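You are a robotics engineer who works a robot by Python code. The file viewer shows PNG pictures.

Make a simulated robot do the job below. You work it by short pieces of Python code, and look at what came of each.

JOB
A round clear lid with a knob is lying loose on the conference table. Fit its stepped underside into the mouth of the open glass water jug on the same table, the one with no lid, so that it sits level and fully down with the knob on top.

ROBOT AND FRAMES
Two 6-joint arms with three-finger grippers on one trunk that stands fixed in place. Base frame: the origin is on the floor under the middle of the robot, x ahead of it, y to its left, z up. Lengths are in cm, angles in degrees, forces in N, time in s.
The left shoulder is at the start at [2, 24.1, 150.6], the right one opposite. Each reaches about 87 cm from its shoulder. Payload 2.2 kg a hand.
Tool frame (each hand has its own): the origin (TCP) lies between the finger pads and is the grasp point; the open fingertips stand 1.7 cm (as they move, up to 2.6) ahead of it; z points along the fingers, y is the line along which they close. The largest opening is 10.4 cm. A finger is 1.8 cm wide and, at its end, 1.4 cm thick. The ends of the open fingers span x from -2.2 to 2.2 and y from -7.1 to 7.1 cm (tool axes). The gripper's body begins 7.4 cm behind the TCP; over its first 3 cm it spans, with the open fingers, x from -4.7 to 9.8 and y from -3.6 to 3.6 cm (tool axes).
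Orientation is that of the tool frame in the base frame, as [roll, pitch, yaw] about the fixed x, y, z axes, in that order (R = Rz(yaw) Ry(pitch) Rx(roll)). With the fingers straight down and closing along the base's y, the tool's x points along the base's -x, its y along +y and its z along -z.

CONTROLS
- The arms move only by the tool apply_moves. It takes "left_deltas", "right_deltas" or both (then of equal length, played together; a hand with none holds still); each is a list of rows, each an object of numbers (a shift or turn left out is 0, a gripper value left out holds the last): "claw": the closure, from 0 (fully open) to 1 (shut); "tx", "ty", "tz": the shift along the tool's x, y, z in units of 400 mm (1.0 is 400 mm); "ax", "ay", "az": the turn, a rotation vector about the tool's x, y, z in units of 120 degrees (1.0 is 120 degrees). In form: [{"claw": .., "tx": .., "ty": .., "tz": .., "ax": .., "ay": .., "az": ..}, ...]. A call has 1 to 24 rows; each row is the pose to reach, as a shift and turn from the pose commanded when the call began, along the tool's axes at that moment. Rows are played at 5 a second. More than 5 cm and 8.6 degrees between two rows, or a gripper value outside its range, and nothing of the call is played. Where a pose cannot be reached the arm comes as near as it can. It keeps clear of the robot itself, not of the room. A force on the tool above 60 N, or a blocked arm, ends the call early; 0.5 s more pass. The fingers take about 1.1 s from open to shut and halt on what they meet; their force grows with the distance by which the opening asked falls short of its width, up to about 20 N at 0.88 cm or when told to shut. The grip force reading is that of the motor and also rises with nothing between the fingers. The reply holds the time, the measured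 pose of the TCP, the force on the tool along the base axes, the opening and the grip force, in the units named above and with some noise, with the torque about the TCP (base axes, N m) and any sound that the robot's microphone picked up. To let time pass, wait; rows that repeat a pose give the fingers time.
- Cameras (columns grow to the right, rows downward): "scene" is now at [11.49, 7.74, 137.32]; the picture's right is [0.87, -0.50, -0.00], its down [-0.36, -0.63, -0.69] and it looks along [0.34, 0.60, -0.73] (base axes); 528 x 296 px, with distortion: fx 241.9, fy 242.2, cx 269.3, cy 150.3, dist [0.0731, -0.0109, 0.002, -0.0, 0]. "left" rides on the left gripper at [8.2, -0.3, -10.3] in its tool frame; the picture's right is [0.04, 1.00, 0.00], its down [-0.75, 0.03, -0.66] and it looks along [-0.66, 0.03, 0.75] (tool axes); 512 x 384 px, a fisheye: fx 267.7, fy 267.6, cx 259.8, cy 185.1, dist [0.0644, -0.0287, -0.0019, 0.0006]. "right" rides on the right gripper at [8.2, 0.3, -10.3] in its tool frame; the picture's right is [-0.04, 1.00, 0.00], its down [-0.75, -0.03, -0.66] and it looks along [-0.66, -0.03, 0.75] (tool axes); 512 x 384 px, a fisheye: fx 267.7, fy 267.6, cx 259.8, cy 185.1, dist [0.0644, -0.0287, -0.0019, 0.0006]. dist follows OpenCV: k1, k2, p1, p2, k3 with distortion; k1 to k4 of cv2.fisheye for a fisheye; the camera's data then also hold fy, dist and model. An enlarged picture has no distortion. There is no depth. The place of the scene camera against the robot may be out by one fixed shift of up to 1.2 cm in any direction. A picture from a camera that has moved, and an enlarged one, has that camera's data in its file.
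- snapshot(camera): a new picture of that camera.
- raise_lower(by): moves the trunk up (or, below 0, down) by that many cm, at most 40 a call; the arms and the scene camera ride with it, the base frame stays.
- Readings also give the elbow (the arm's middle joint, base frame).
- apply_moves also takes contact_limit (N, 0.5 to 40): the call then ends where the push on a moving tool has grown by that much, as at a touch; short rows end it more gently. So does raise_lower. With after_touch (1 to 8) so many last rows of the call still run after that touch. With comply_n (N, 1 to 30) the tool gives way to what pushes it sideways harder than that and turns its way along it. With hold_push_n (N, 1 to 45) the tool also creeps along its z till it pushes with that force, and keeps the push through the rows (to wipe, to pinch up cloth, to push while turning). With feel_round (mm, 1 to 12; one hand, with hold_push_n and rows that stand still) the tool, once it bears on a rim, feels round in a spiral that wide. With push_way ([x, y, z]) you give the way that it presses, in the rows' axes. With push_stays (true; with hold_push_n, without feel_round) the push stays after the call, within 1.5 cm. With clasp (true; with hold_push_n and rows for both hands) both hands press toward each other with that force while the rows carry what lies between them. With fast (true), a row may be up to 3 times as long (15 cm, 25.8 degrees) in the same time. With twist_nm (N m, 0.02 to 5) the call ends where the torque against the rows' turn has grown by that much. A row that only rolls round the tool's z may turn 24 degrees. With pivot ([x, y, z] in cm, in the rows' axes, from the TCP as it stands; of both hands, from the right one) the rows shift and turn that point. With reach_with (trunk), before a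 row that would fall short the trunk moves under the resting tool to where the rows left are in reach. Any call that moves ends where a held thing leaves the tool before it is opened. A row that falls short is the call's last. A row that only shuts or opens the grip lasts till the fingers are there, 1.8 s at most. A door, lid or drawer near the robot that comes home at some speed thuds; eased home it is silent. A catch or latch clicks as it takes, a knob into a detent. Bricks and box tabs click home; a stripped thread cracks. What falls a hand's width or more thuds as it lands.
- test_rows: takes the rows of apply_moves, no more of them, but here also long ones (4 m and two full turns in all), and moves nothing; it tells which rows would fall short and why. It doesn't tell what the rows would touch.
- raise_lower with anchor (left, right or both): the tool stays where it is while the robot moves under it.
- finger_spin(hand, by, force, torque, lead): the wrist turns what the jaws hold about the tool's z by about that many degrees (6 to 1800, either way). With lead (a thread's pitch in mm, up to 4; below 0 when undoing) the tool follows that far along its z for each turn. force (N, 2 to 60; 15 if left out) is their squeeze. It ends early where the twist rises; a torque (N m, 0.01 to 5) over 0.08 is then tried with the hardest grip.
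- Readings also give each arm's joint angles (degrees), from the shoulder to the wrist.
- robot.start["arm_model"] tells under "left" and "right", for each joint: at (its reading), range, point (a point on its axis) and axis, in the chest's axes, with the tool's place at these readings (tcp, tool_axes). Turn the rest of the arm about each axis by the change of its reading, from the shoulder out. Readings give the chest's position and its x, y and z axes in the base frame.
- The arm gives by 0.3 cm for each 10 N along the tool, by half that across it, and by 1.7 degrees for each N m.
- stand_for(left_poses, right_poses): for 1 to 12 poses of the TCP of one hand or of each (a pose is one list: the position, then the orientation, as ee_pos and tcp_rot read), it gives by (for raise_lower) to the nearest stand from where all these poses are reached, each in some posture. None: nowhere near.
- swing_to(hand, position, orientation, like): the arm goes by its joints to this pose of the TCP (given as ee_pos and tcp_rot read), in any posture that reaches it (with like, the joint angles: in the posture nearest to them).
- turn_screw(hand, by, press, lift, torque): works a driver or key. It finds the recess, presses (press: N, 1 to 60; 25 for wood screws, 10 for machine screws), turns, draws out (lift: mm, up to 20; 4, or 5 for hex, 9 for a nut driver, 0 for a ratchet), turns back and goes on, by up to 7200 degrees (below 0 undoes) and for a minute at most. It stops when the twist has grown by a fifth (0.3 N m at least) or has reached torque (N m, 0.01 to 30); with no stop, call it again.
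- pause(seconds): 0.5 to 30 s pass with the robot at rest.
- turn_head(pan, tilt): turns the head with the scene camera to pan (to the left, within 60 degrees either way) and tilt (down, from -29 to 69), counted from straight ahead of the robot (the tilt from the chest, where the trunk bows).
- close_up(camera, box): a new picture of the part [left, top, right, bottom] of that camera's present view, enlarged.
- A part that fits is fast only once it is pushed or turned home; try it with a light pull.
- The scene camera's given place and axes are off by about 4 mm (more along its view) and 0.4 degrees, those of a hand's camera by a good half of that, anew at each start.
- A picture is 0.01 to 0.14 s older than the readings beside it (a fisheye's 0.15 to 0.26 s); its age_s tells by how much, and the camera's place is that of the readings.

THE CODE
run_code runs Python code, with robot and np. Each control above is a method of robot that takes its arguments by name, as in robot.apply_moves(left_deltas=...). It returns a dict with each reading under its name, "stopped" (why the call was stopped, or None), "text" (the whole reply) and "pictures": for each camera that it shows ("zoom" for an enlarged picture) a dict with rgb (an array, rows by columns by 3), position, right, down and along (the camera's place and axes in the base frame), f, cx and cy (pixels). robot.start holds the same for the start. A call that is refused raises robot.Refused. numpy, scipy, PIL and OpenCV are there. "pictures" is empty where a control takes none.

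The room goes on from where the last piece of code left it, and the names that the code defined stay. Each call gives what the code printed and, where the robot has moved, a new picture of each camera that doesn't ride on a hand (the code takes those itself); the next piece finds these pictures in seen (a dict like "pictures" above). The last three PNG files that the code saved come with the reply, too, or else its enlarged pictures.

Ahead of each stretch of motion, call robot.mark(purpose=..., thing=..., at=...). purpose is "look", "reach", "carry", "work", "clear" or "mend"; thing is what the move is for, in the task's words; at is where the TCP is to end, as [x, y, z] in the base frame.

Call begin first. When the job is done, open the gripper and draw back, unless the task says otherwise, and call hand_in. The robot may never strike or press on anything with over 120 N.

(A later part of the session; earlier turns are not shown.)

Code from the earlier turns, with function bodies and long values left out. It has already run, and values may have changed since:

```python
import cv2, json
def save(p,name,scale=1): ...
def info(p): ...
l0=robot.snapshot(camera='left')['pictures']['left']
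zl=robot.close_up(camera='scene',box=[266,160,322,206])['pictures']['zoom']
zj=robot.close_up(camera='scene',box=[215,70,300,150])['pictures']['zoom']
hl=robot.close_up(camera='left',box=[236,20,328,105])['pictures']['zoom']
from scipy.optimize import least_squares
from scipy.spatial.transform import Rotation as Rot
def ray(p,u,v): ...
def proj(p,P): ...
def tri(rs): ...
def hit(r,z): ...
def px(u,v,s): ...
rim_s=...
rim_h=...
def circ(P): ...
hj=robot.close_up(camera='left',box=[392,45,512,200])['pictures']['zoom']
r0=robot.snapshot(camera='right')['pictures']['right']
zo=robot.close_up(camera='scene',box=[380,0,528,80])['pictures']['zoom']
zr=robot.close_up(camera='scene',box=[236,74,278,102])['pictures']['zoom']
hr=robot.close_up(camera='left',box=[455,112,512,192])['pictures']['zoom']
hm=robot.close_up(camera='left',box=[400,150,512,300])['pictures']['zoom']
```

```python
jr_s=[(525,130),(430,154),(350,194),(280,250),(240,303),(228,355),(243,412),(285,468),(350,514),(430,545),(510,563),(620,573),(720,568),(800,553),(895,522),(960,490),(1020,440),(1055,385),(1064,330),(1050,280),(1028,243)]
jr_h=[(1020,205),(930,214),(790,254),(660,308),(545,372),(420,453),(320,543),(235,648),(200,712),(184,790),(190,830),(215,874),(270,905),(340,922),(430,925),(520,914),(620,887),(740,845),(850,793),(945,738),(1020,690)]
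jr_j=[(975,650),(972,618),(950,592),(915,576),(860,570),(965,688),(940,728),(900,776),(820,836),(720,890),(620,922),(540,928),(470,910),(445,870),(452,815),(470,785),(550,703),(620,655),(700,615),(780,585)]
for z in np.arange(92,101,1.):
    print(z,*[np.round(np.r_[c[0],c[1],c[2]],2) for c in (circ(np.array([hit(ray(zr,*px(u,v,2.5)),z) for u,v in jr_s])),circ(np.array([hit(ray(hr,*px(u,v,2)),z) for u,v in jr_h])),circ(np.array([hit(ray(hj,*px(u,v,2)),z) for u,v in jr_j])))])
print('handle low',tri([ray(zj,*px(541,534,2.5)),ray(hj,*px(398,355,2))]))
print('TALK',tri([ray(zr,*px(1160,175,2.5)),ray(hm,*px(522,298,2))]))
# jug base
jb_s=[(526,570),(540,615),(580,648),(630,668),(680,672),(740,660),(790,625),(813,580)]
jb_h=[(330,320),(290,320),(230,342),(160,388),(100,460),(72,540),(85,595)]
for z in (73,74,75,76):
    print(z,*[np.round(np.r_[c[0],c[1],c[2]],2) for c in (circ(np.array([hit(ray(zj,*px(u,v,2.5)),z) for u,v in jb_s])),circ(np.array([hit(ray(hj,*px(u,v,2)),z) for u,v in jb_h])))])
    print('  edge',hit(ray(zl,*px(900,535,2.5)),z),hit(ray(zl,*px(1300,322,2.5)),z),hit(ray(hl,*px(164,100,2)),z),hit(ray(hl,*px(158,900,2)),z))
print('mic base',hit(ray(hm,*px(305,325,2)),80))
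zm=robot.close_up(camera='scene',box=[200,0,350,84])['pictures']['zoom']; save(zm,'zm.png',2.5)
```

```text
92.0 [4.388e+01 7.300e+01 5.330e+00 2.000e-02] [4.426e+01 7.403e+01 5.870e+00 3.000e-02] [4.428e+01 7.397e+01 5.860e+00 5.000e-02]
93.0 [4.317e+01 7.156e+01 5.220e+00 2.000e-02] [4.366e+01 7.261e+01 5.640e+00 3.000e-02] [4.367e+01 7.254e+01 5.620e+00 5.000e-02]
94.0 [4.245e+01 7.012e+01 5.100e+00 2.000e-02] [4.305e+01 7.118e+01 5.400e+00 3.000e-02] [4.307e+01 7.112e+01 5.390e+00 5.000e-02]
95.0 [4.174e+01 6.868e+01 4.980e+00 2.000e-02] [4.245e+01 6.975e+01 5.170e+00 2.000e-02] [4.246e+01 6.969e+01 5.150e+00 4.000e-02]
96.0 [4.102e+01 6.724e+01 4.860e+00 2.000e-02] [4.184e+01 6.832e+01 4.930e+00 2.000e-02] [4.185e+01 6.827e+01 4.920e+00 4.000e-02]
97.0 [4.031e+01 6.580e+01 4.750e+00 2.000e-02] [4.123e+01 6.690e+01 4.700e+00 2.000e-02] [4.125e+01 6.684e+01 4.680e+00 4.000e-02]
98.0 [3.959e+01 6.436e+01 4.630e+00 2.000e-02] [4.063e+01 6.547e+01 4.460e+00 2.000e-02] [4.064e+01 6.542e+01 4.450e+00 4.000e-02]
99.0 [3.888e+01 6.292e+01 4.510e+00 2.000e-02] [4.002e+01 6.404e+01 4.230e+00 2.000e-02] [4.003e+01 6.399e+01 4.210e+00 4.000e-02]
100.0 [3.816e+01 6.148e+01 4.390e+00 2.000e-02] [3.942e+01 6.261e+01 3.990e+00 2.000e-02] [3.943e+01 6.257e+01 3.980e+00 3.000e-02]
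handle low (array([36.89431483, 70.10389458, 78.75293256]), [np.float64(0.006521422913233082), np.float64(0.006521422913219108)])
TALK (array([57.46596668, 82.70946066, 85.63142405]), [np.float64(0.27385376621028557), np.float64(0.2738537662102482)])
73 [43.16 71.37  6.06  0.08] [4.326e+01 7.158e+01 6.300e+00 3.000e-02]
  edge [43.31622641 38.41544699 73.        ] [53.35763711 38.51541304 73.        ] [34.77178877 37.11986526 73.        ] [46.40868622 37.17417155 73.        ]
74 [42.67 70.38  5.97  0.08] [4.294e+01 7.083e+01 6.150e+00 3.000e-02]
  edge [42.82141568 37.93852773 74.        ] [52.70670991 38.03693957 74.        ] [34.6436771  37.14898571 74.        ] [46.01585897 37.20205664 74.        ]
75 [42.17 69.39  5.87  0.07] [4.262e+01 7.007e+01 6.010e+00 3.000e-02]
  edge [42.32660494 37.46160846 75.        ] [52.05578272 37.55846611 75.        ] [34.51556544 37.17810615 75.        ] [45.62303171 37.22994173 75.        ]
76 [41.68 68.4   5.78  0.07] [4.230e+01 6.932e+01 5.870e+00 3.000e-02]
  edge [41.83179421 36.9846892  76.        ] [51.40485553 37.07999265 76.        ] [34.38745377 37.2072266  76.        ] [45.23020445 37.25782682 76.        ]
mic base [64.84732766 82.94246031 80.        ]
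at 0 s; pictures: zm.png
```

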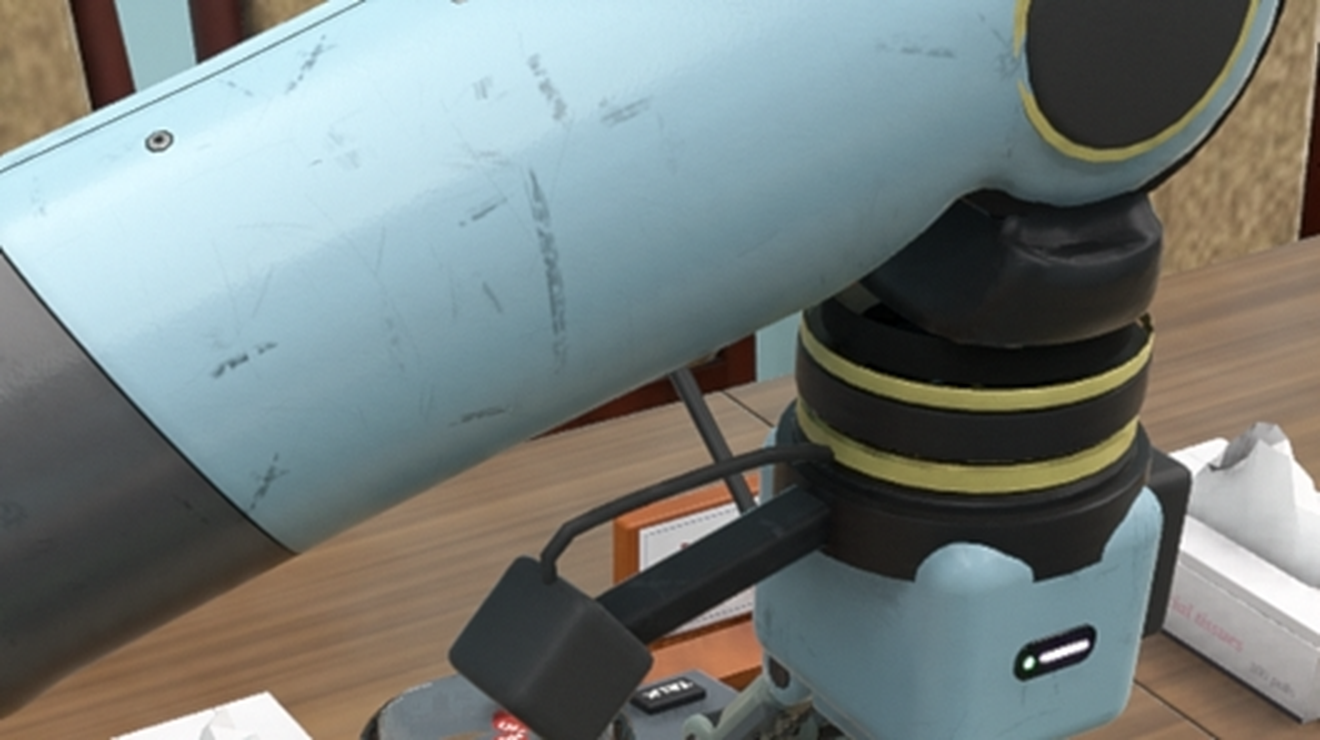

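```python
np.set_printoptions(suppress=True,precision=2)
O=[180,0,180]
print(robot.stand_for(left_poses=[[40,42.1,79.5]+O,[40,44,103]+O,[42.5,69.8,106]+O,[42.5,69.8,97]+O])['text'])
print(robot.stand_for(left_poses=[[40,42.1,78]+O,[40,46,104]+O,[44.5,72,106]+O,[44.5,72,96]+O])['text'])
am=robot.start['arm_model']['left']
def fk(q):
    T=np.eye(4)
    for i in range(7):
        ax=np.array(am['axis'][i]); 
        if np.linalg.norm(ax)<.5: continue
        R=Rot.from_rotvec(ax/np.linalg.norm(ax)*np.radians(q[i]-am['at'][i])).as_matrix(); p=np.array(am['point'][i])
        M=np.eye(4);M[:3,:3]=R;M[:3,3]=p-R@p;T=T@M
        if i==1: el=T[:3,:3]@np.array(am['point'][3])+T[:3,3]
    return T[:3,:3]@np.array(am['tcp'])+T[:3,3], T[:3,:3]@np.array(am['tool_axes']).T, el
def RM(o): return Rot.from_euler('xyz',o,degrees=True).as_matrix()
def ik(P,R,cz,q0=None):
    idx=[0,1,3,4,5,6]; q0=np.array(am['at'] if q0 is None else q0,float)
    def f(x):
        q=np.zeros(7);q[idx]=x;p,r,_=fk(q)
        return np.r_[p+[0,0,cz]-P,30*Rot.from_matrix(r@R.T).as_rotvec()]
    s=least_squares(f,q0[idx]); q=np.zeros(7);q[idx]=s.x
    return q,np.linalg.norm(s.fun),fk(q)[2]+[0,0,cz]
for by in (-8,-10,-12,-15):
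    print(by)
    for P in ([40,42.1,80],[40,42.1,90],[40.5,48,100],[41.5,58,104],[42.5,69.8,104],[42.5,69.8,98]):
        print('  ',P,*ik(np.array(P),RM(O),150.6+by))
# plant under the right hand
print('plant',tri([ray(r0,*px(535,360,2)),ray(l0,*px(235,410,2))]))
print('near plant leaf', hit(ray(r0,*px(552,147,2)),70),tri([ray(r0,*px(552,147,2)),ray(l0,*px(32,256,2))]),tri([ray(r0,*px(552,147,2)),ray(l0,*px(150,258,2))]))
```

```text
by: -30.0
by: None
-8
   [40, 42.1, 80] [  9.89  20.81   0.    64.62  21.14 -76.17  -9.02] 1.0699993152828178e-12 [ 10.47  36.3  111.55]
   [40, 42.1, 90] [  6.22  26.97   0.    85.79  26.83 -92.49  -1.91] 1.2057652497829768e-11 [  8.3   39.67 112.55]
   [40.5, 48, 100] [   8.8    41.44    0.     92.26   41.7  -100.51    1.53] 3.2122089157120704e-09 [  8.9   46.82 117.67]
   [41.5, 58, 104] [ 15.38  51.16   0.    78.68  49.35 -98.15  -8.88] 2.184998804076082e-09 [ 10.6   50.84 122.69]
   [42.5, 69.8, 104] [ 35.74  50.38   0.    43.69  38.71 -91.7  -33.86] 9.82589433076579e-13 [ 17.21  50.54 126.65]
   [42.5, 69.8, 98] [ 40.37  46.01   0.    28.94  33.66 -81.42 -39.55] 5.929560103985934e-14 [ 19.72  48.8  126.45]
-10
   [40, 42.1, 80] [  8.63  21.93   0.    69.68  22.05 -79.79  -7.57] 1.3118017903426802e-13 [  9.75  36.92 109.61]
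   [40, 42.1, 90] [  6.16  28.36   0.    89.05  28.32 -95.35  -0.45] 2.0987267944153624e-12 [  8.23  40.41 110.93]
   [40.5, 48, 100] [   9.39   43.19    0.     94.41   43.79 -102.62    3.1 ] 2.891344500015155e-09 [  9.05  47.59 116.44]
   [41.5, 58, 104] [  15.95   52.83    0.     80.51   51.11 -100.12   -7.66] 2.0439981880379536e-09 [ 10.58  51.45 121.53]
   [42.5, 69.8, 104] [ 35.55  51.67   0.    46.71  39.8  -94.45 -32.65] 1.1317743320328583e-13 [ 16.81  51.03 125.09]
   [42.5, 69.8, 98] [ 37.84  47.55   0.    35.31  35.77 -85.41 -37.16] 1.6369692091047124e-09 [ 18.57  49.43 124.21]
-12
   [40, 42.1, 80] [  7.67  23.11   0.    74.25  23.07 -83.19  -6.16] 2.1389664091016242e-14 [  9.19  37.57 107.75]
   [40, 42.1, 90] [  6.29  29.8    0.    92.07  29.93 -98.11   1.04] 4.667396533401804e-13 [  8.25  41.16 109.36]
   [40.5, 48, 100] [  10.18   44.92    0.     96.34   45.93 -104.65    4.63] 3.474137156215932e-09 [  9.25  48.34 115.25]
   [41.5, 58, 104] [  16.74   54.42    0.     82.11   52.79 -102.08   -6.55] 2.585356439053295e-09 [ 10.63  52.02 120.39]
   [42.5, 69.8, 104] [ 35.8   52.86   0.    49.19  40.65 -97.07 -31.66] 3.690604387069667e-14 [ 16.55  51.46 123.61]
   [42.5, 69.8, 98] [ 36.45  49.01   0.    39.99  37.39 -88.73 -35.34] 2.5650018344090007e-11 [ 17.78  50.01 122.33]
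-15
   [40, 42.1, 80] [  6.7   24.98   0.    80.38  24.82 -87.99  -4.05] 1.517040140282068e-09 [  8.61  38.6  105.08]
   [40, 42.1, 90] [   6.84   32.01    0.     96.15   32.57 -102.07    3.34] 1.2228145380121916e-13 [  8.45  42.3  107.1 ]
   [40.5, 48, 100] [  11.73   47.42    0.     98.84   49.16 -107.64    6.83] 7.269577534530876e-09 [  9.66  49.38 113.51]
   [41.5, 58, 104] [  18.4    56.57    0.     84.07   55.1  -105.09   -5.12] 5.761814328982303e-09 [ 10.81  52.75 118.65]
   [42.5, 69.8, 104] [  36.89   54.43    0.     52.09   41.47 -100.84  -30.58] 2.5830992091530347e-13 [ 16.38  52.02 121.49]
   [42.5, 69.8, 98] [ 35.59  51.04   0.    45.28  39.28 -93.1  -33.22] 2.993331020973257e-13 [ 16.99  50.79 119.85]
plant (array([112.82, -23.68,  38.11]), [np.float64(0.5288998796882822), np.float64(0.5288998796882838)])
near plant leaf [ 59.63 -21.38  70.  ] (array([ 56.04, -21.91,  71.09]), [np.float64(3.129783697672094), np.float64(3.129783697672092)]) (array([ 66.09, -20.37,  49.27]), [np.float64(0.020787245145174153), np.float64(0.020787245145164536)])
at 0 s; pictures: scene
```

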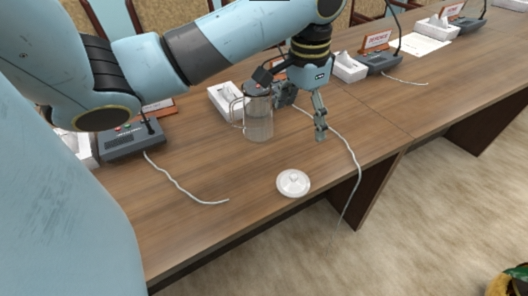

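```python
for P in ([40,42.1,79.5],[40,42.1,78],[40,44,103],[42.5,69.8,106],[42.5,69.8,102],[42.5,69.8,99],[42.5,69.8,97]):
    print(P,[robot.stand_for(left_poses=[P+[180,0,y]])['text'] for y in (180,-150,-120)])
cur=robot.start
def rows_from(P0,R0,poses,claws=None):
    rows=[]
    for i,(P,R) in enumerate(poses):
        t=R0.T@(np.array(P)-P0)/40; a=np.degrees(Rot.from_matrix(R0.T@R).as_rotvec())/120
        r=dict(tx=float(t[0]),ty=float(t[1]),tz=float(t[2]),ax=float(a[0]),ay=float(a[1]),az=float(a[2]))
        if claws is not None and claws[i] is not None: r['claw']=float(claws[i])
        rows.append(r)
    return rows
P0=np.array(cur['left_ee_pos']);R0=RM(O)
for P in ([40,42.1,79.5],[42.5,69.8,106],[42.5,69.8,98]):
    print(P,robot.test_rows(left_deltas=rows_from(P0,R0,[(P,R0)]))['text'])
```

```text
[40, 42.1, 79.5] ['by: -20.0', 'by: -20.0', 'by: -20.0']
[40, 42.1, 78] ['by: -20.0', 'by: -20.0', 'by: -20.0']
[40, 44, 103] ['by: 0.0', 'by: 0.0', 'by: 0.0']
[42.5, 69.8, 106] ['by: -20.0', 'by: -20.0', 'by: -20.0']
[42.5, 69.8, 102] ['by: -30.0', 'by: -30.0', 'by: -30.0']
[42.5, 69.8, 99] ['by: -30.0', 'by: -30.0', 'by: -30.0']
[42.5, 69.8, 97] ['by: -40.0', 'by: -40.0', 'by: -40.0']
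[40, 42.1, 79.5] every row is in reach
[42.5, 69.8, 106] every row is in reach
[42.5, 69.8, 98] left hand would fall short: row 1 (row 1: the arm is stretched; short by 2.7 cm and 0.0 degrees; the last pose is in reach with the trunk moved by -10.0 cm; with reach_with the robot looks for a place from which the rows are in reach)
at 0 s; pictures: scene
```

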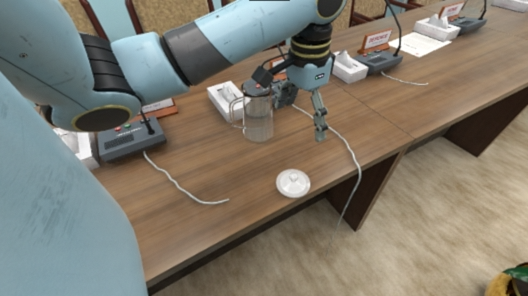

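```python
robot.mark(purpose='reach',thing='the round clear lid, by its knob',at=[40.0,42.1,79.8])
cur=robot.raise_lower(by=-13)
print(cur['text'])
l1=robot.snapshot(camera='left')['pictures']['left']; save(l1,'l1.png',2); print(info(l1))
def zoom_at(cam,P,hw,hh=None,base=None):
    base=base or robot.snapshot(camera=cam)['pictures'][cam]
    u,v=proj(base,np.array(P,float))[0]; hh=hh or hw
    H,W=base['rgb'].shape[:2]
    box=[max(0,int(u-hw)),max(0,int(v-hh)),min(W,int(u+hw)),min(H,int(v+hh))]
    return robot.close_up(camera=cam,box=box)['pictures']['zoom']
hl1=zoom_at('left',[40,42.1,77],62); save(hl1,'hl1.png',2); print(info(hl1))
zr1=zoom_at('scene',[42,69.2,94.5],26,16); save(zr1,'zr1.png',2.5); print(info(zr1))
```

```text
clock: 2.2
left_ee_pos: [37.61, 38.81, 93.54]
left_tcp_rot: [179.9, 0.0, -180.0]
left_ft_force: [0.9, 0.1, -0.4]
left_moment: [-0.02, 0.0, -0.02]
left_gripper_width: 10.37
left_finger_force: 0.1
left_joint angles: [3.2, 30.9, 0.0, 106.0, 32.3, -106.4, 8.5]
left_elbow: [6.75, 41.76, 108.22]
right_ee_pos: [51.54, -24.18, 98.65]
right_tcp_rot: [180.0, 0.0, 180.0]
right_ft_force: [0.8, -1.0, 0.8]
right_moment: [-0.02, 0.0, 0.0]
right_gripper_width: 10.41
right_finger_force: 0.0
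right_joint angles: [29.6, 0.0, 0.0, 85.9, -0.1, -115.1, 0.0]
right_elbow: [21.52, -24.03, 109.13]
trunk travel left (down, up): [-56.8, 17.4]
chest position: [0.19, -0.06, 137.71]
chest axes: [[1.0, 0.0, -0.0077], [0.0, 1.0, 0.0], [0.0077, 0.0, 1.0]]
head pan, tilt: [60.2, 46.6]
{'position': array([ 29.27,  38.44, 104.06]), 'right': array([-0.04,  1.  ,  0.  ]), 'down': array([0.76, 0.03, 0.65]), 'along': array([ 0.65,  0.03, -0.76]), 'f': 267.7, 'cx': 259.8, 'cy': 185.1, 'fy': 267.6, 'dist': array([ 0.06, -0.03, -0.  ,  0.  ]), 'model': 'fisheye', 'age_s': 0.19}
{'position': array([ 29.27,  38.44, 104.06]), 'right': array([-0.04,  1.  ,  0.  ]), 'down': array([0.76, 0.03, 0.65]), 'along': array([ 0.65,  0.03, -0.76]), 'f': 940.1, 'cx': 132.2, 'cy': 611.3, 'age_s': 0.19}
{'position': array([ 11.52,   7.73, 124.32]), 'right': array([ 0.87, -0.5 , -0.  ]), 'down': array([-0.36, -0.63, -0.69]), 'along': array([ 0.34,  0.6 , -0.73]), 'f': 2302.1, 'cx': 407.8, 'cy': 1127.7, 'age_s': 0.121}
at 2 s; pictures: scene, l1.png, hl1.png, zr1.png
```

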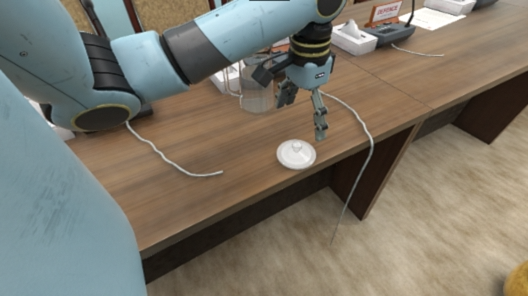

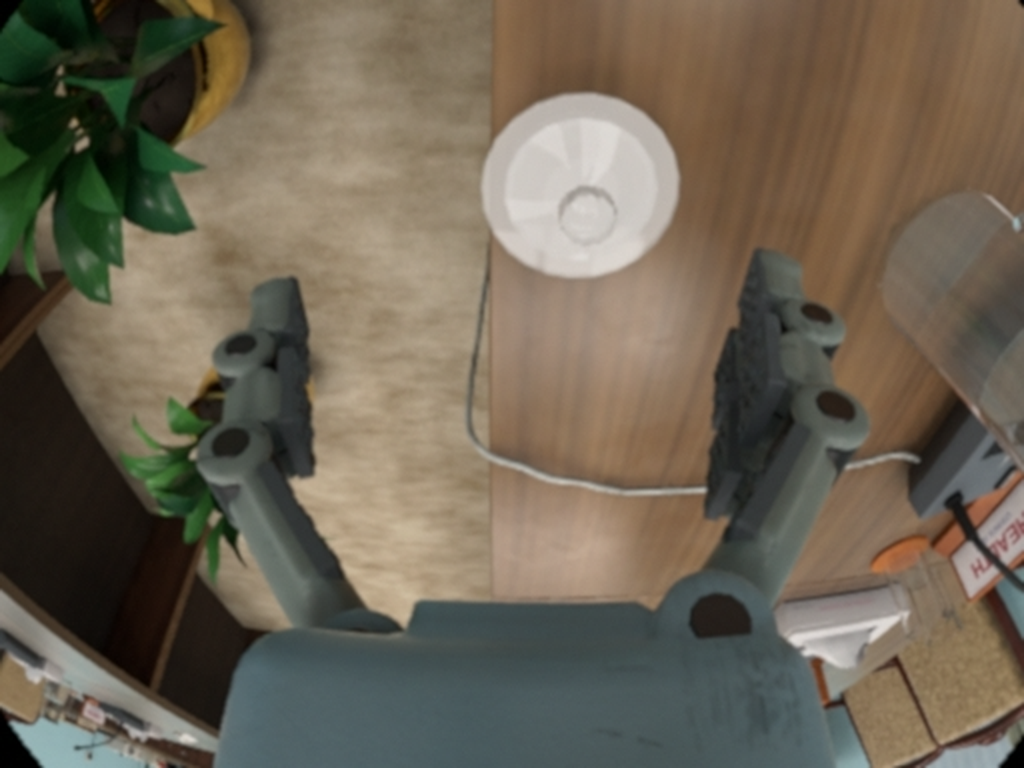

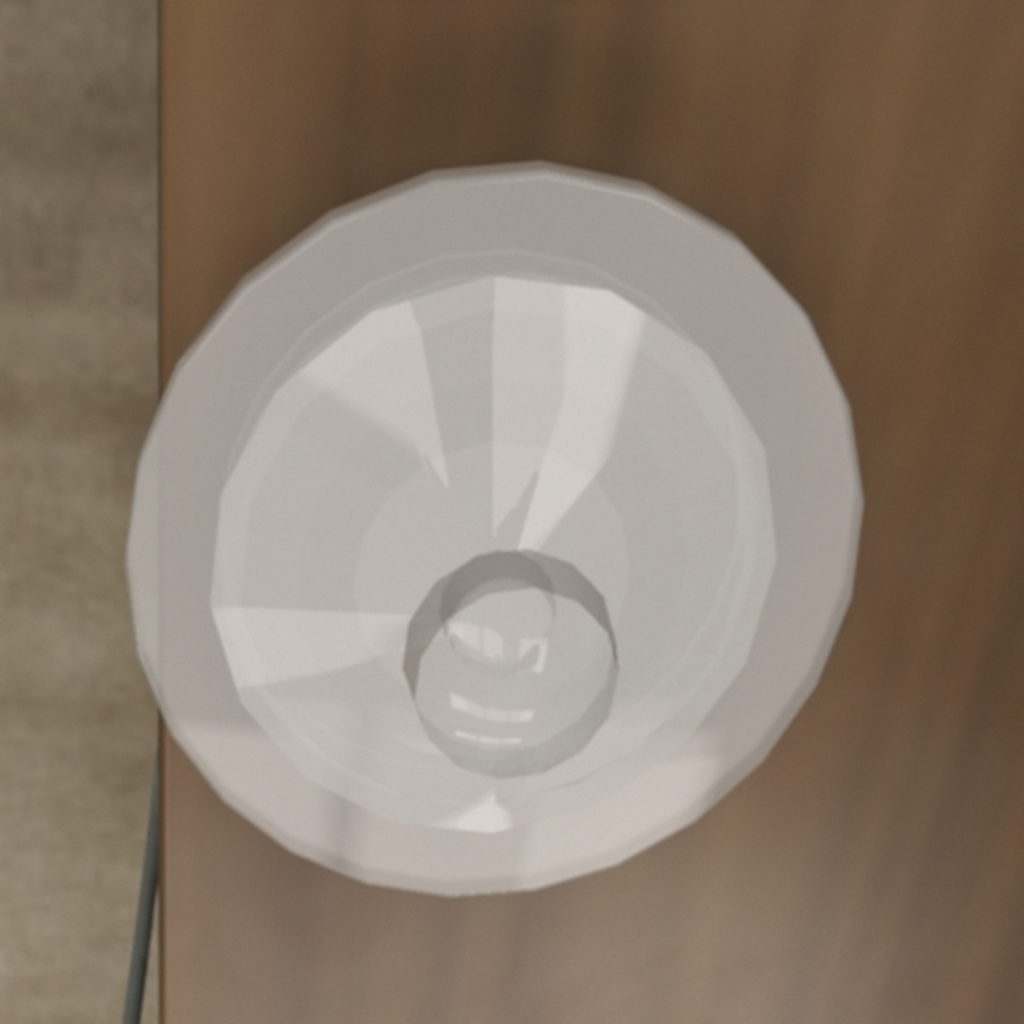

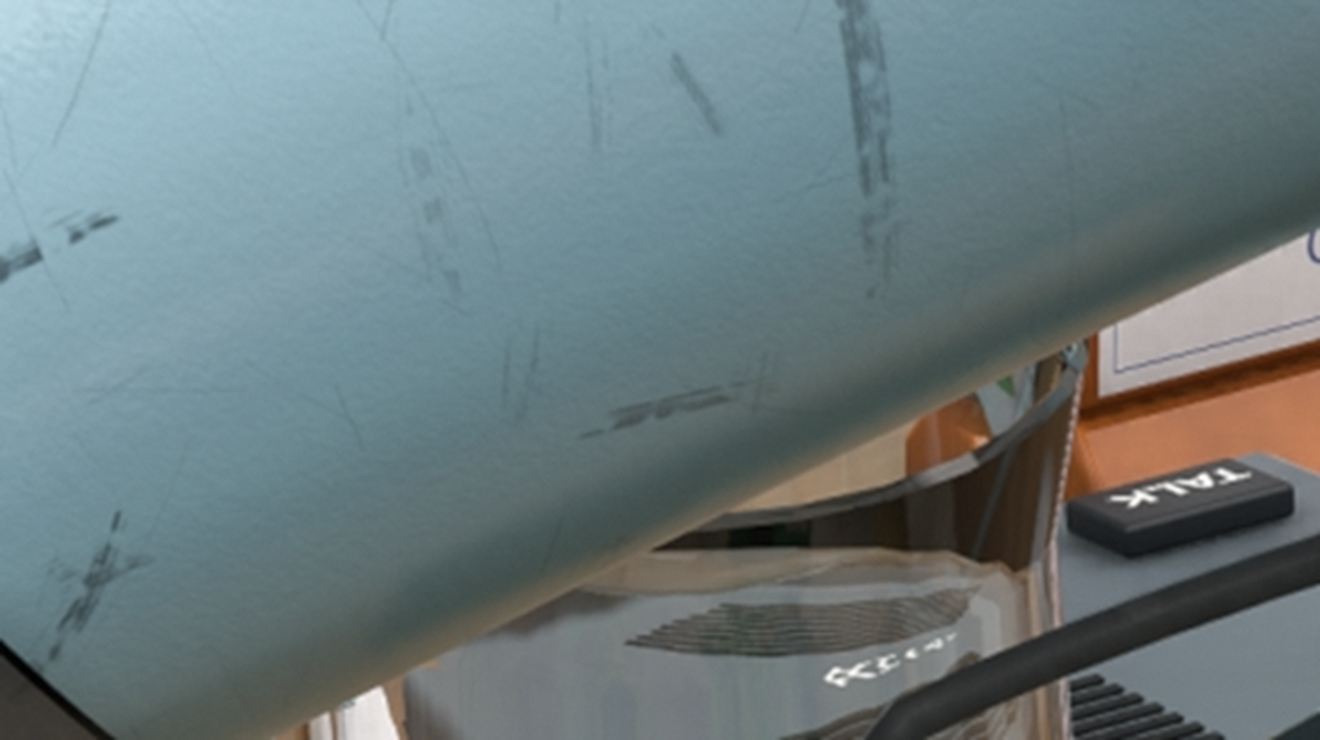

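```python
rim_h1=[(127,555),(138,463),(177,365),(242,279),(329,213),(432,171),(541,161),(648,183),(738,238),(807,313),(849,405),(863,502),(851,598),(816,686),(763,762),(696,823),(620,864),(537,889),(451,896),(367,884),(290,851),(222,800),(169,732),(137,650)]
for z in (75,75.5,76,76.5,77,77.5,78):
    print(z,*[np.round(np.r_[c[0],c[1],c[2]],2) for c in (circ(np.array([hit(ray(hl,*px(u,v,2)),z) for u,v in rim_h])),circ(np.array([hit(ray(hl1,*px(u,v,2)),z) for u,v in rim_h1])))])
T=np.array([tri([ray(hl,*px(*a,2)),ray(hl1,*px(*b,2))])[0] for a,b in zip(rim_h,rim_h1)]);print(T.mean(0),T[:,2])
zl1=zoom_at('scene',[40,42.1,77.3],32,20); save(zl1,'zl1.png',2.5); print(info(zl1))
```

```text
75 [40.49 42.27  5.59  0.02] [40.83 42.44  5.79  0.03]
75.5 [40.35 42.23  5.53  0.02] [40.63 42.38  5.69  0.03]
76 [40.22 42.18  5.46  0.02] [40.43 42.31  5.59  0.03]
76.5 [40.08 42.14  5.39  0.02] [40.23 42.24  5.49  0.03]
77 [39.95 42.09  5.33  0.02] [40.03 42.17  5.39  0.03]
77.5 [39.81 42.04  5.26  0.02] [39.84 42.1   5.29  0.03]
78 [39.68 42.    5.19  0.02] [39.64 42.03  5.19  0.03]
[39.74 42.01 77.75] [77.3  77.44 77.34 77.   77.61 77.68 77.86 78.   78.06 78.   78.16 78.01
 78.01 78.13 78.   77.94 77.85 77.79 77.82 77.81 77.7  77.65 77.64 77.3 ]
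{'position': array([ 11.52,   7.73, 124.32]), 'right': array([ 0.87, -0.5 , -0.  ]), 'down': array([-0.36, -0.63, -0.69]), 'along': array([ 0.34,  0.6 , -0.73]), 'f': 1792.1, 'cx': 59.6, 'cy': 143.0, 'age_s': 0.121}
at 2 s; pictures: zl1.png
```

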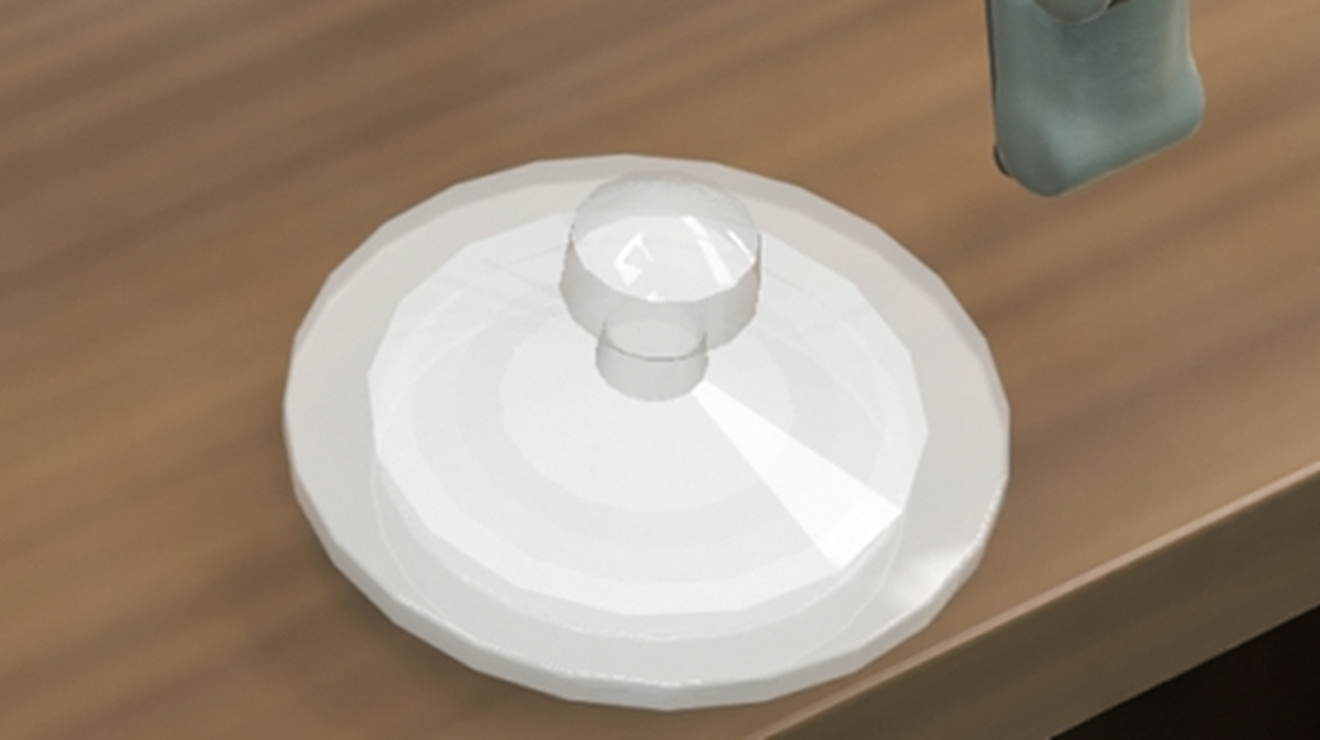

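```python
rim_s1=[(283,410),(296,338),(329,276),(383,223),(455,184),(535,161),(625,154),(715,163),(800,187),(877,227),(942,280),(988,342),(1010,411),(1005,500),(977,570),(925,632),(852,677),(760,704),(665,711),(565,699),(470,669),(392,622),(328,560),(293,485)]
for z in (76,76.5,77,77.5,78,78.5):
    print(z,*[np.round(np.r_[c[0],c[1],c[2]],2) for c in (circ(np.array([hit(ray(zl,*px(u,v,2.5)),z) for u,v in rim_s])),circ(np.array([hit(ray(zl1,*px(u,v,2.5)),z) for u,v in rim_s1])))])
zf=77.7
c_s,r_s,_=circ(np.array([hit(ray(zl1,*px(u,v,2.5)),zf) for u,v in rim_s1]))
def coax(p,pts,s,c,z0=78):
    f=lambda x:[np.linalg.norm(hit(ray(p,*px(u,v,s)),x[0])[:2]-c)-x[1] for u,v in pts]
    r=least_squares(f,[z0,2]); return r.x,np.std(r.fun)
print('knob top edge',coax(zl1,[(570,238),(585,272),(620,294),(668,302),(715,295),(748,270),(761,238)],2.5,c_s,81))
print('knob bottom edge',coax(zl1,[(560,285),(572,315),(600,340),(712,347),(745,322),(759,292)],2.5,c_s,80))
print('neck bottom',coax(zl1,[(597,358),(610,385),(650,401),(690,390),(708,362)],2.5,c_s,79))
print('cone base',coax(zl1,[(368,378),(378,463),(432,538),(522,592),(636,615),(750,604),(845,566),(905,510),(928,430),(908,350)],2.5,c_s))
print('plug bottom',coax(zl1,[(375,490),(410,575),(480,632),(560,665),(780,660),(860,605),(893,550)],2.5,c_s))
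print('plug top',coax(zl1,[(400,520),(460,580),(560,623),(680,637),(780,620),(850,575)],2.5,c_s))
c_h=circ(np.array([hit(ray(hl1,*px(u,v,2)),zf) for u,v in rim_h1]))[0]
kt=[(415,690),(420,655),(445,615),(480,592),(522,580),(565,594),(600,622),(618,665),(611,710),(585,747),(545,772),(500,778),(455,763),(428,732)]
print('knob top (hand)',coax(hl1,kt,2,c_h,81),c_h)
print('knob bottom (hand)',coax(hl1,[(403,665),(411,620),(436,580),(478,555),(523,548),(570,562),(602,594)],2,c_h,80))
print('plug (hand)',coax(hl1,[(445,255),(512,250),(590,262),(375,285),(305,335),(262,392)],2,c_h,77))
```

```text
76 [39.9  42.54  5.36  0.07] [39.99 42.76  5.47  0.08]
76.5 [39.67 42.25  5.32  0.07] [39.7  42.4   5.41  0.08]
77 [39.44 41.97  5.27  0.07] [39.4  42.03  5.35  0.08]
77.5 [39.21 41.68  5.23  0.06] [39.11 41.67  5.3   0.08]
78 [38.97 41.4   5.19  0.06] [38.81 41.31  5.24  0.08]
78.5 [38.74 41.12  5.14  0.06] [38.52 40.95  5.18  0.07]
knob top edge (array([81.32,  1.28]), np.float64(0.041789377925338204))
knob bottom edge (array([80.36,  1.35]), np.float64(0.03802230705793349))
neck bottom (array([78.86,  0.77]), np.float64(0.014779064571230568))
cone base (array([77.97,  3.95]), np.float64(0.04725826579600157))
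plug bottom (array([76.44,  3.8 ]), np.float64(0.02743601714971559))
plug top (array([77.45,  3.88]), np.float64(0.050617205330558926))
knob top (hand) (array([81.2 ,  1.32]), np.float64(0.023777491845235126)) [39.76 42.07]
knob bottom (hand) (array([80.23,  1.39]), np.float64(0.00807113293835779))
plug (hand) (array([76.12,  3.88]), np.float64(0.02834033205179308))
at 2 s; pictures: none, as the robot has not moved
```

```python
Pc=np.array([37.62,38.78,93.52]); Rc=RM(O)
def ease(n): 
    t=np.arange(1,n+1)/n; return t*t*(3-2*t)
def go(P,n,claw=None,R=None,lin=False,**kw):
    global Pc,Rc,cur
    P=np.array(P,float); R=Rc if R is None else R
    s=np.arange(1,n+1)/n if lin else ease(n)
    rv=Rot.from_matrix(Rc.T@R).as_rotvec()
    poses=[(Pc+(P-Pc)*a,Rc@Rot.from_rotvec(rv*a).as_matrix()) for a in s]
    cl=None if claw is None else [claw[0]+(claw[1]-claw[0])*(i+1)/n for i in range(n)]
    cur=robot.apply_moves(left_deltas=rows_from(Pc,Rc,poses,cl),**kw)
    if cur['stopped']: Pc=np.array(cur['left_ee_pos'])
    else: Pc=P;Rc=R
    show(); return cur
def show():
    print('stopped',cur['stopped']); print('\n'.join(l for l in cur['text'].split('\n') if not l.startswith(('right','chest axes','head','trunk'))))
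robot.mark(purpose='reach',thing='the round clear lid, by its knob',at=[39.75,42.05,81.6])
go([39.75,42.05,85.0],7,claw=(0,0.48))
l2=robot.snapshot(camera='left')['pictures']['left']; save(l2,'l2.png',2)
hl2=zoom_at('left',[39.75,42.05,78.5],90); save(hl2,'hl2.png',2); print(info(hl2))
zl2=zoom_at('scene',[39.2,41.6,80.5],40,24); save(zl2,'zl2.png',2.5); print(info(zl2))
```

```text
stopped None
clock: 4.0
left_ee_pos: [39.84, 42.06, 85.02]
left_tcp_rot: [179.8, 0.0, 179.9]
left_ft_force: [-0.3, 1.3, -0.7]
left_moment: [-0.04, 0.0, -0.02]
left_gripper_width: 5.37
left_finger_force: 0.0
left_joint angles: [5.7, 27.3, 0.0, 87.1, 27.1, -92.7, -1.5]
left_elbow: [8.11, 39.58, 107.4]
left joints allow a turn about the tool's z of: [170.0, -170.0]
chest position: [0.21, -0.04, 137.7]
{'position': array([31.43, 41.79, 95.45]), 'right': array([-0.04,  1.  ,  0.  ]), 'down': array([0.75, 0.03, 0.66]), 'along': array([ 0.66,  0.03, -0.75]), 'f': 658.6, 'cx': 261.2, 'cy': 458.5, 'age_s': 0.189}
{'position': array([ 11.54,   7.75, 124.3 ]), 'right': array([ 0.87, -0.5 , -0.  ]), 'down': array([-0.36, -0.63, -0.69]), 'along': array([ 0.34,  0.6 , -0.73]), 'f': 1496.3, 'cx': 93.6, 'cy': 180.6, 'age_s': 0.119}
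at 4 s; pictures: scene, l2.png, hl2.png, zl2.png
```

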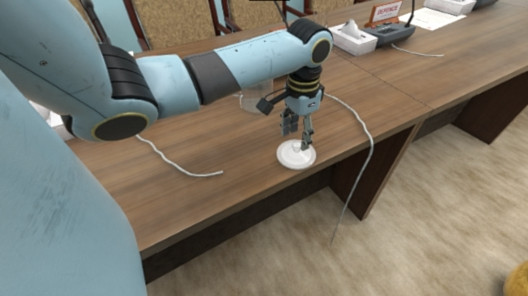

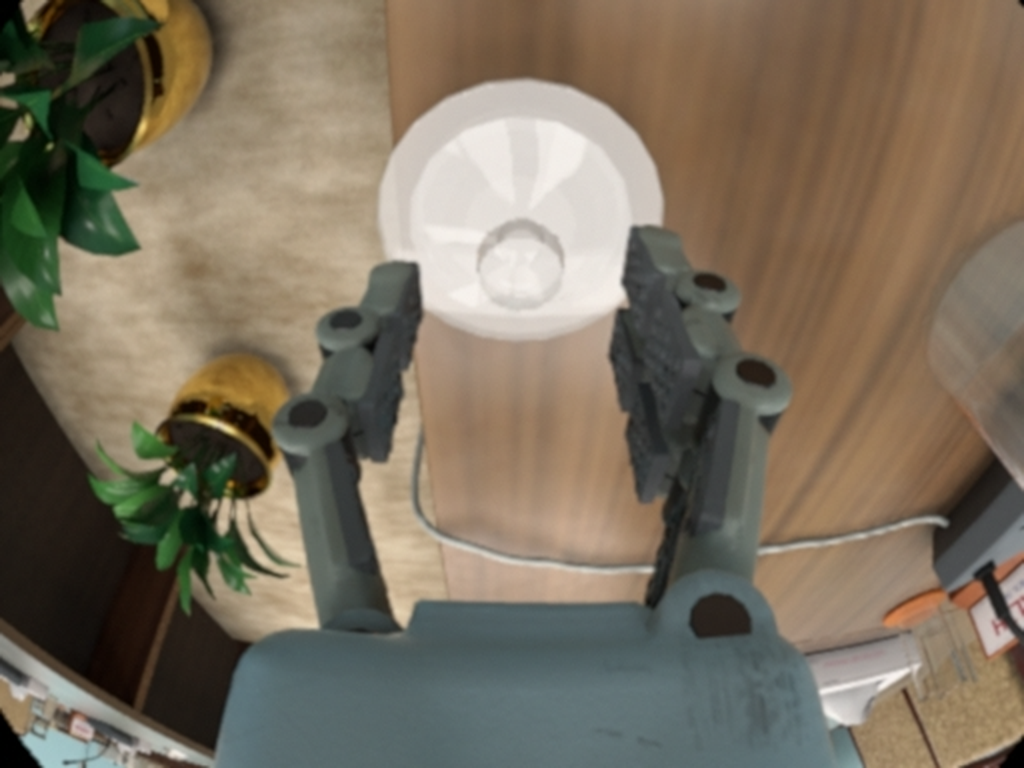

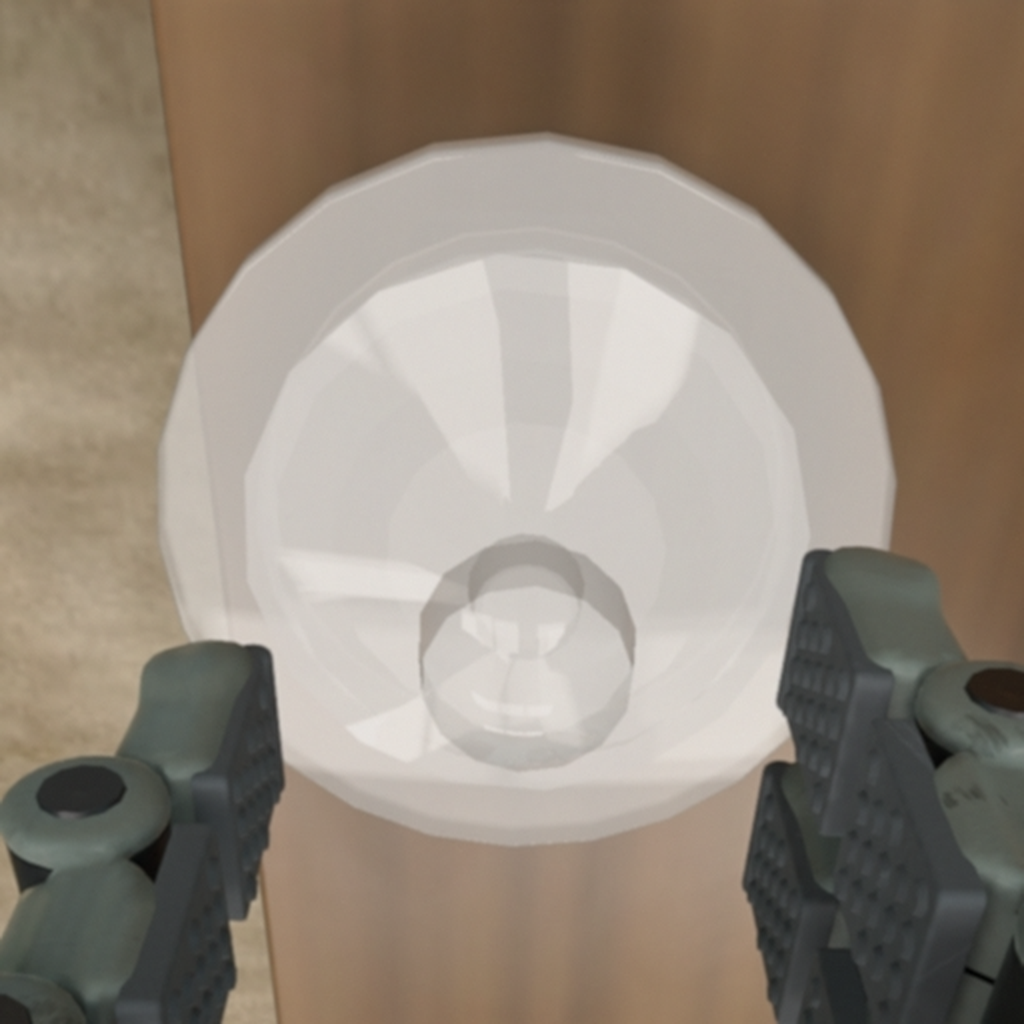

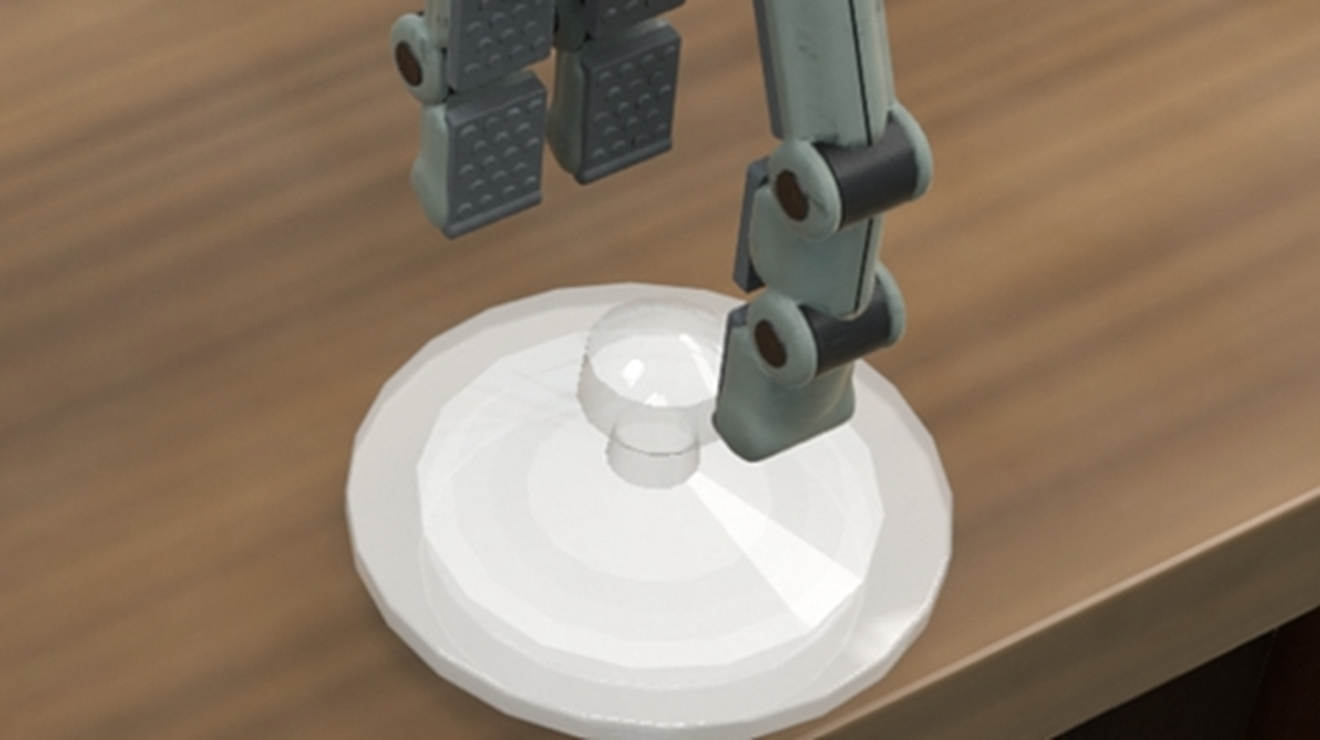

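```python
rim_h2=[(158,470),(186,357),(240,266),(326,189),(432,144),(547,132),(661,155),(757,210),(831,288),(878,385),(896,482),(786,742),(700,806),(615,835),(522,846),(432,835),(350,803),(187,640),(163,555)]
for z in (77,77.5,77.75,78,78.5):
    print(z,*[np.round(np.r_[c[0],c[1],c[2]],2) for c in (circ(np.array([hit(ray(p,*px(u,v,2)),z) for u,v in pts])) for p,pts in ((hl,rim_h),(hl1,rim_h1),(hl2,rim_h2)))])
fs=[(450,239),(541,203),(583,185),(672,149)]; fh=[(808,553),(779,702),(765,765),(743,885)]
for a,b in zip(fs,fh): print(tri([ray(zl2,*px(*a,2.5)),ray(hl2,*px(*b,2))]), hit(ray(hl2,*px(*b,2)),82.55),hit(ray(zl2,*px(*a,2.5)),82.55))
for b in [(268,648),(284,785)]: print(hit(ray(hl2,*px(*b,2)),82.55))
print('knob top centre',tri([ray(zl2,*px(664,354,2.5)),ray(hl2,*px(527,676,2))]))
```

```text
77 [39.95 42.09  5.33  0.02] [40.03 42.17  5.39  0.03] [40.26 42.2   5.49  0.04]
77.5 [39.81 42.04  5.26  0.02] [39.84 42.1   5.29  0.03] [40.02 42.19  5.34  0.03]
77.75 [39.75 42.02  5.23  0.02] [39.74 42.07  5.24  0.03] [39.9  42.18  5.26  0.03]
78 [39.68 42.    5.19  0.02] [39.64 42.03  5.19  0.03] [39.78 42.18  5.19  0.03]
78.5 [39.54 41.95  5.13  0.02] [39.44 41.96  5.09  0.03] [39.54 42.17  5.04  0.03]
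(array([37.54, 45.29, 81.6 ]), [np.float64(0.34203692085711307), np.float64(0.3420369208571106)]) [37.47 45.02 82.55] [36.59 44.41 82.55]
(array([39.24, 45.16, 81.86]), [np.float64(0.3898478714593469), np.float64(0.38984787145935296)]) [39.28 45.02 82.55] [38.34 44.39 82.55]
(array([39.98, 45.05, 82.06]), [np.float64(0.4044160352592307), np.float64(0.4044160352592389)]) [40.14 44.99 82.55] [39.17 44.41 82.55]
(array([41.65, 44.94, 82.29]), [np.float64(0.42574976213105725), np.float64(0.4257497621310477)]) [41.98 45.01 82.55] [40.95 44.42 82.55]
[38.81 39.28 82.55]
[40.64 39.3  82.55]
knob top centre (array([39.83, 42.21, 80.52]), [np.float64(0.3623613531977289), np.float64(0.3623613531977329)])
at 4 s; pictures: none, as the robot has not moved
```

```python
def path(pts,claws=None,Rs=None,**kw):
    global Pc,Rc,cur
    Rs=Rs or [Rc]*len(pts)
    cur=robot.apply_moves(left_deltas=rows_from(Pc,Rc,list(zip(pts,Rs)),claws),**kw)
    if cur['stopped']: Pc=np.array(cur['left_ee_pos'])
    else: Pc=np.array(pts[-1],float);Rc=Rs[-1]
    show()
G=np.array([39.93,42.06,81.8])
robot.mark(purpose='reach',thing='the round clear lid, by its knob',at=[float(a) for a in G])
pts=[Pc+(G-Pc)*a for a in ease(4)]+[G,G,G]
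path(pts,[0.5,0.53,0.56,0.6,0.67,0.74,1.0])
l3=robot.snapshot(camera='left')['pictures']['left']; save(l3,'l3.png',2)
hl3=zoom_at('left',[39.85,42.15,78.0],110); save(hl3,'hl3.png',2); print(info(hl3))
zl3=zoom_at('scene',[39.2,41.6,79.5],40,24); save(zl3,'zl3.png',2.5); print(info(zl3))
```

```text
stopped None
clock: 6.4
left_ee_pos: [39.85, 42.06, 81.79]
left_tcp_rot: [-179.9, -0.3, 179.9]
left_ft_force: [0.3, 0.0, 0.5]
left_mean force: [-0.3, -0.25, 0.31]
left_moment: [0.0, 0.01, -0.02]
left_gripper_width: 2.69
left_finger_force: 19.7
left_joint angles: [6.6, 25.0, 0.0, 80.8, 25.0, -88.1, -4.1]
left_elbow: [8.52, 38.43, 107.06]
left joints allow a turn about the tool's z of: [160.0, -170.0]
chest position: [0.2, -0.06, 137.7]
{'position': array([31.57, 41.63, 92.28]), 'right': array([-0.04,  1.  ,  0.  ]), 'down': array([0.76, 0.03, 0.65]), 'along': array([ 0.65,  0.02, -0.76]), 'f': 528.0, 'cx': 247.4, 'cy': 379.7, 'age_s': 0.17}
{'position': array([ 11.53,   7.73, 124.31]), 'right': array([ 0.87, -0.5 , -0.  ]), 'down': array([-0.36, -0.63, -0.69]), 'along': array([ 0.34,  0.6 , -0.73]), 'f': 1496.3, 'cx': 93.6, 'cy': 162.3, 'age_s': 0.134}
at 6 s; pictures: scene, l3.png, hl3.png, zl3.png
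```

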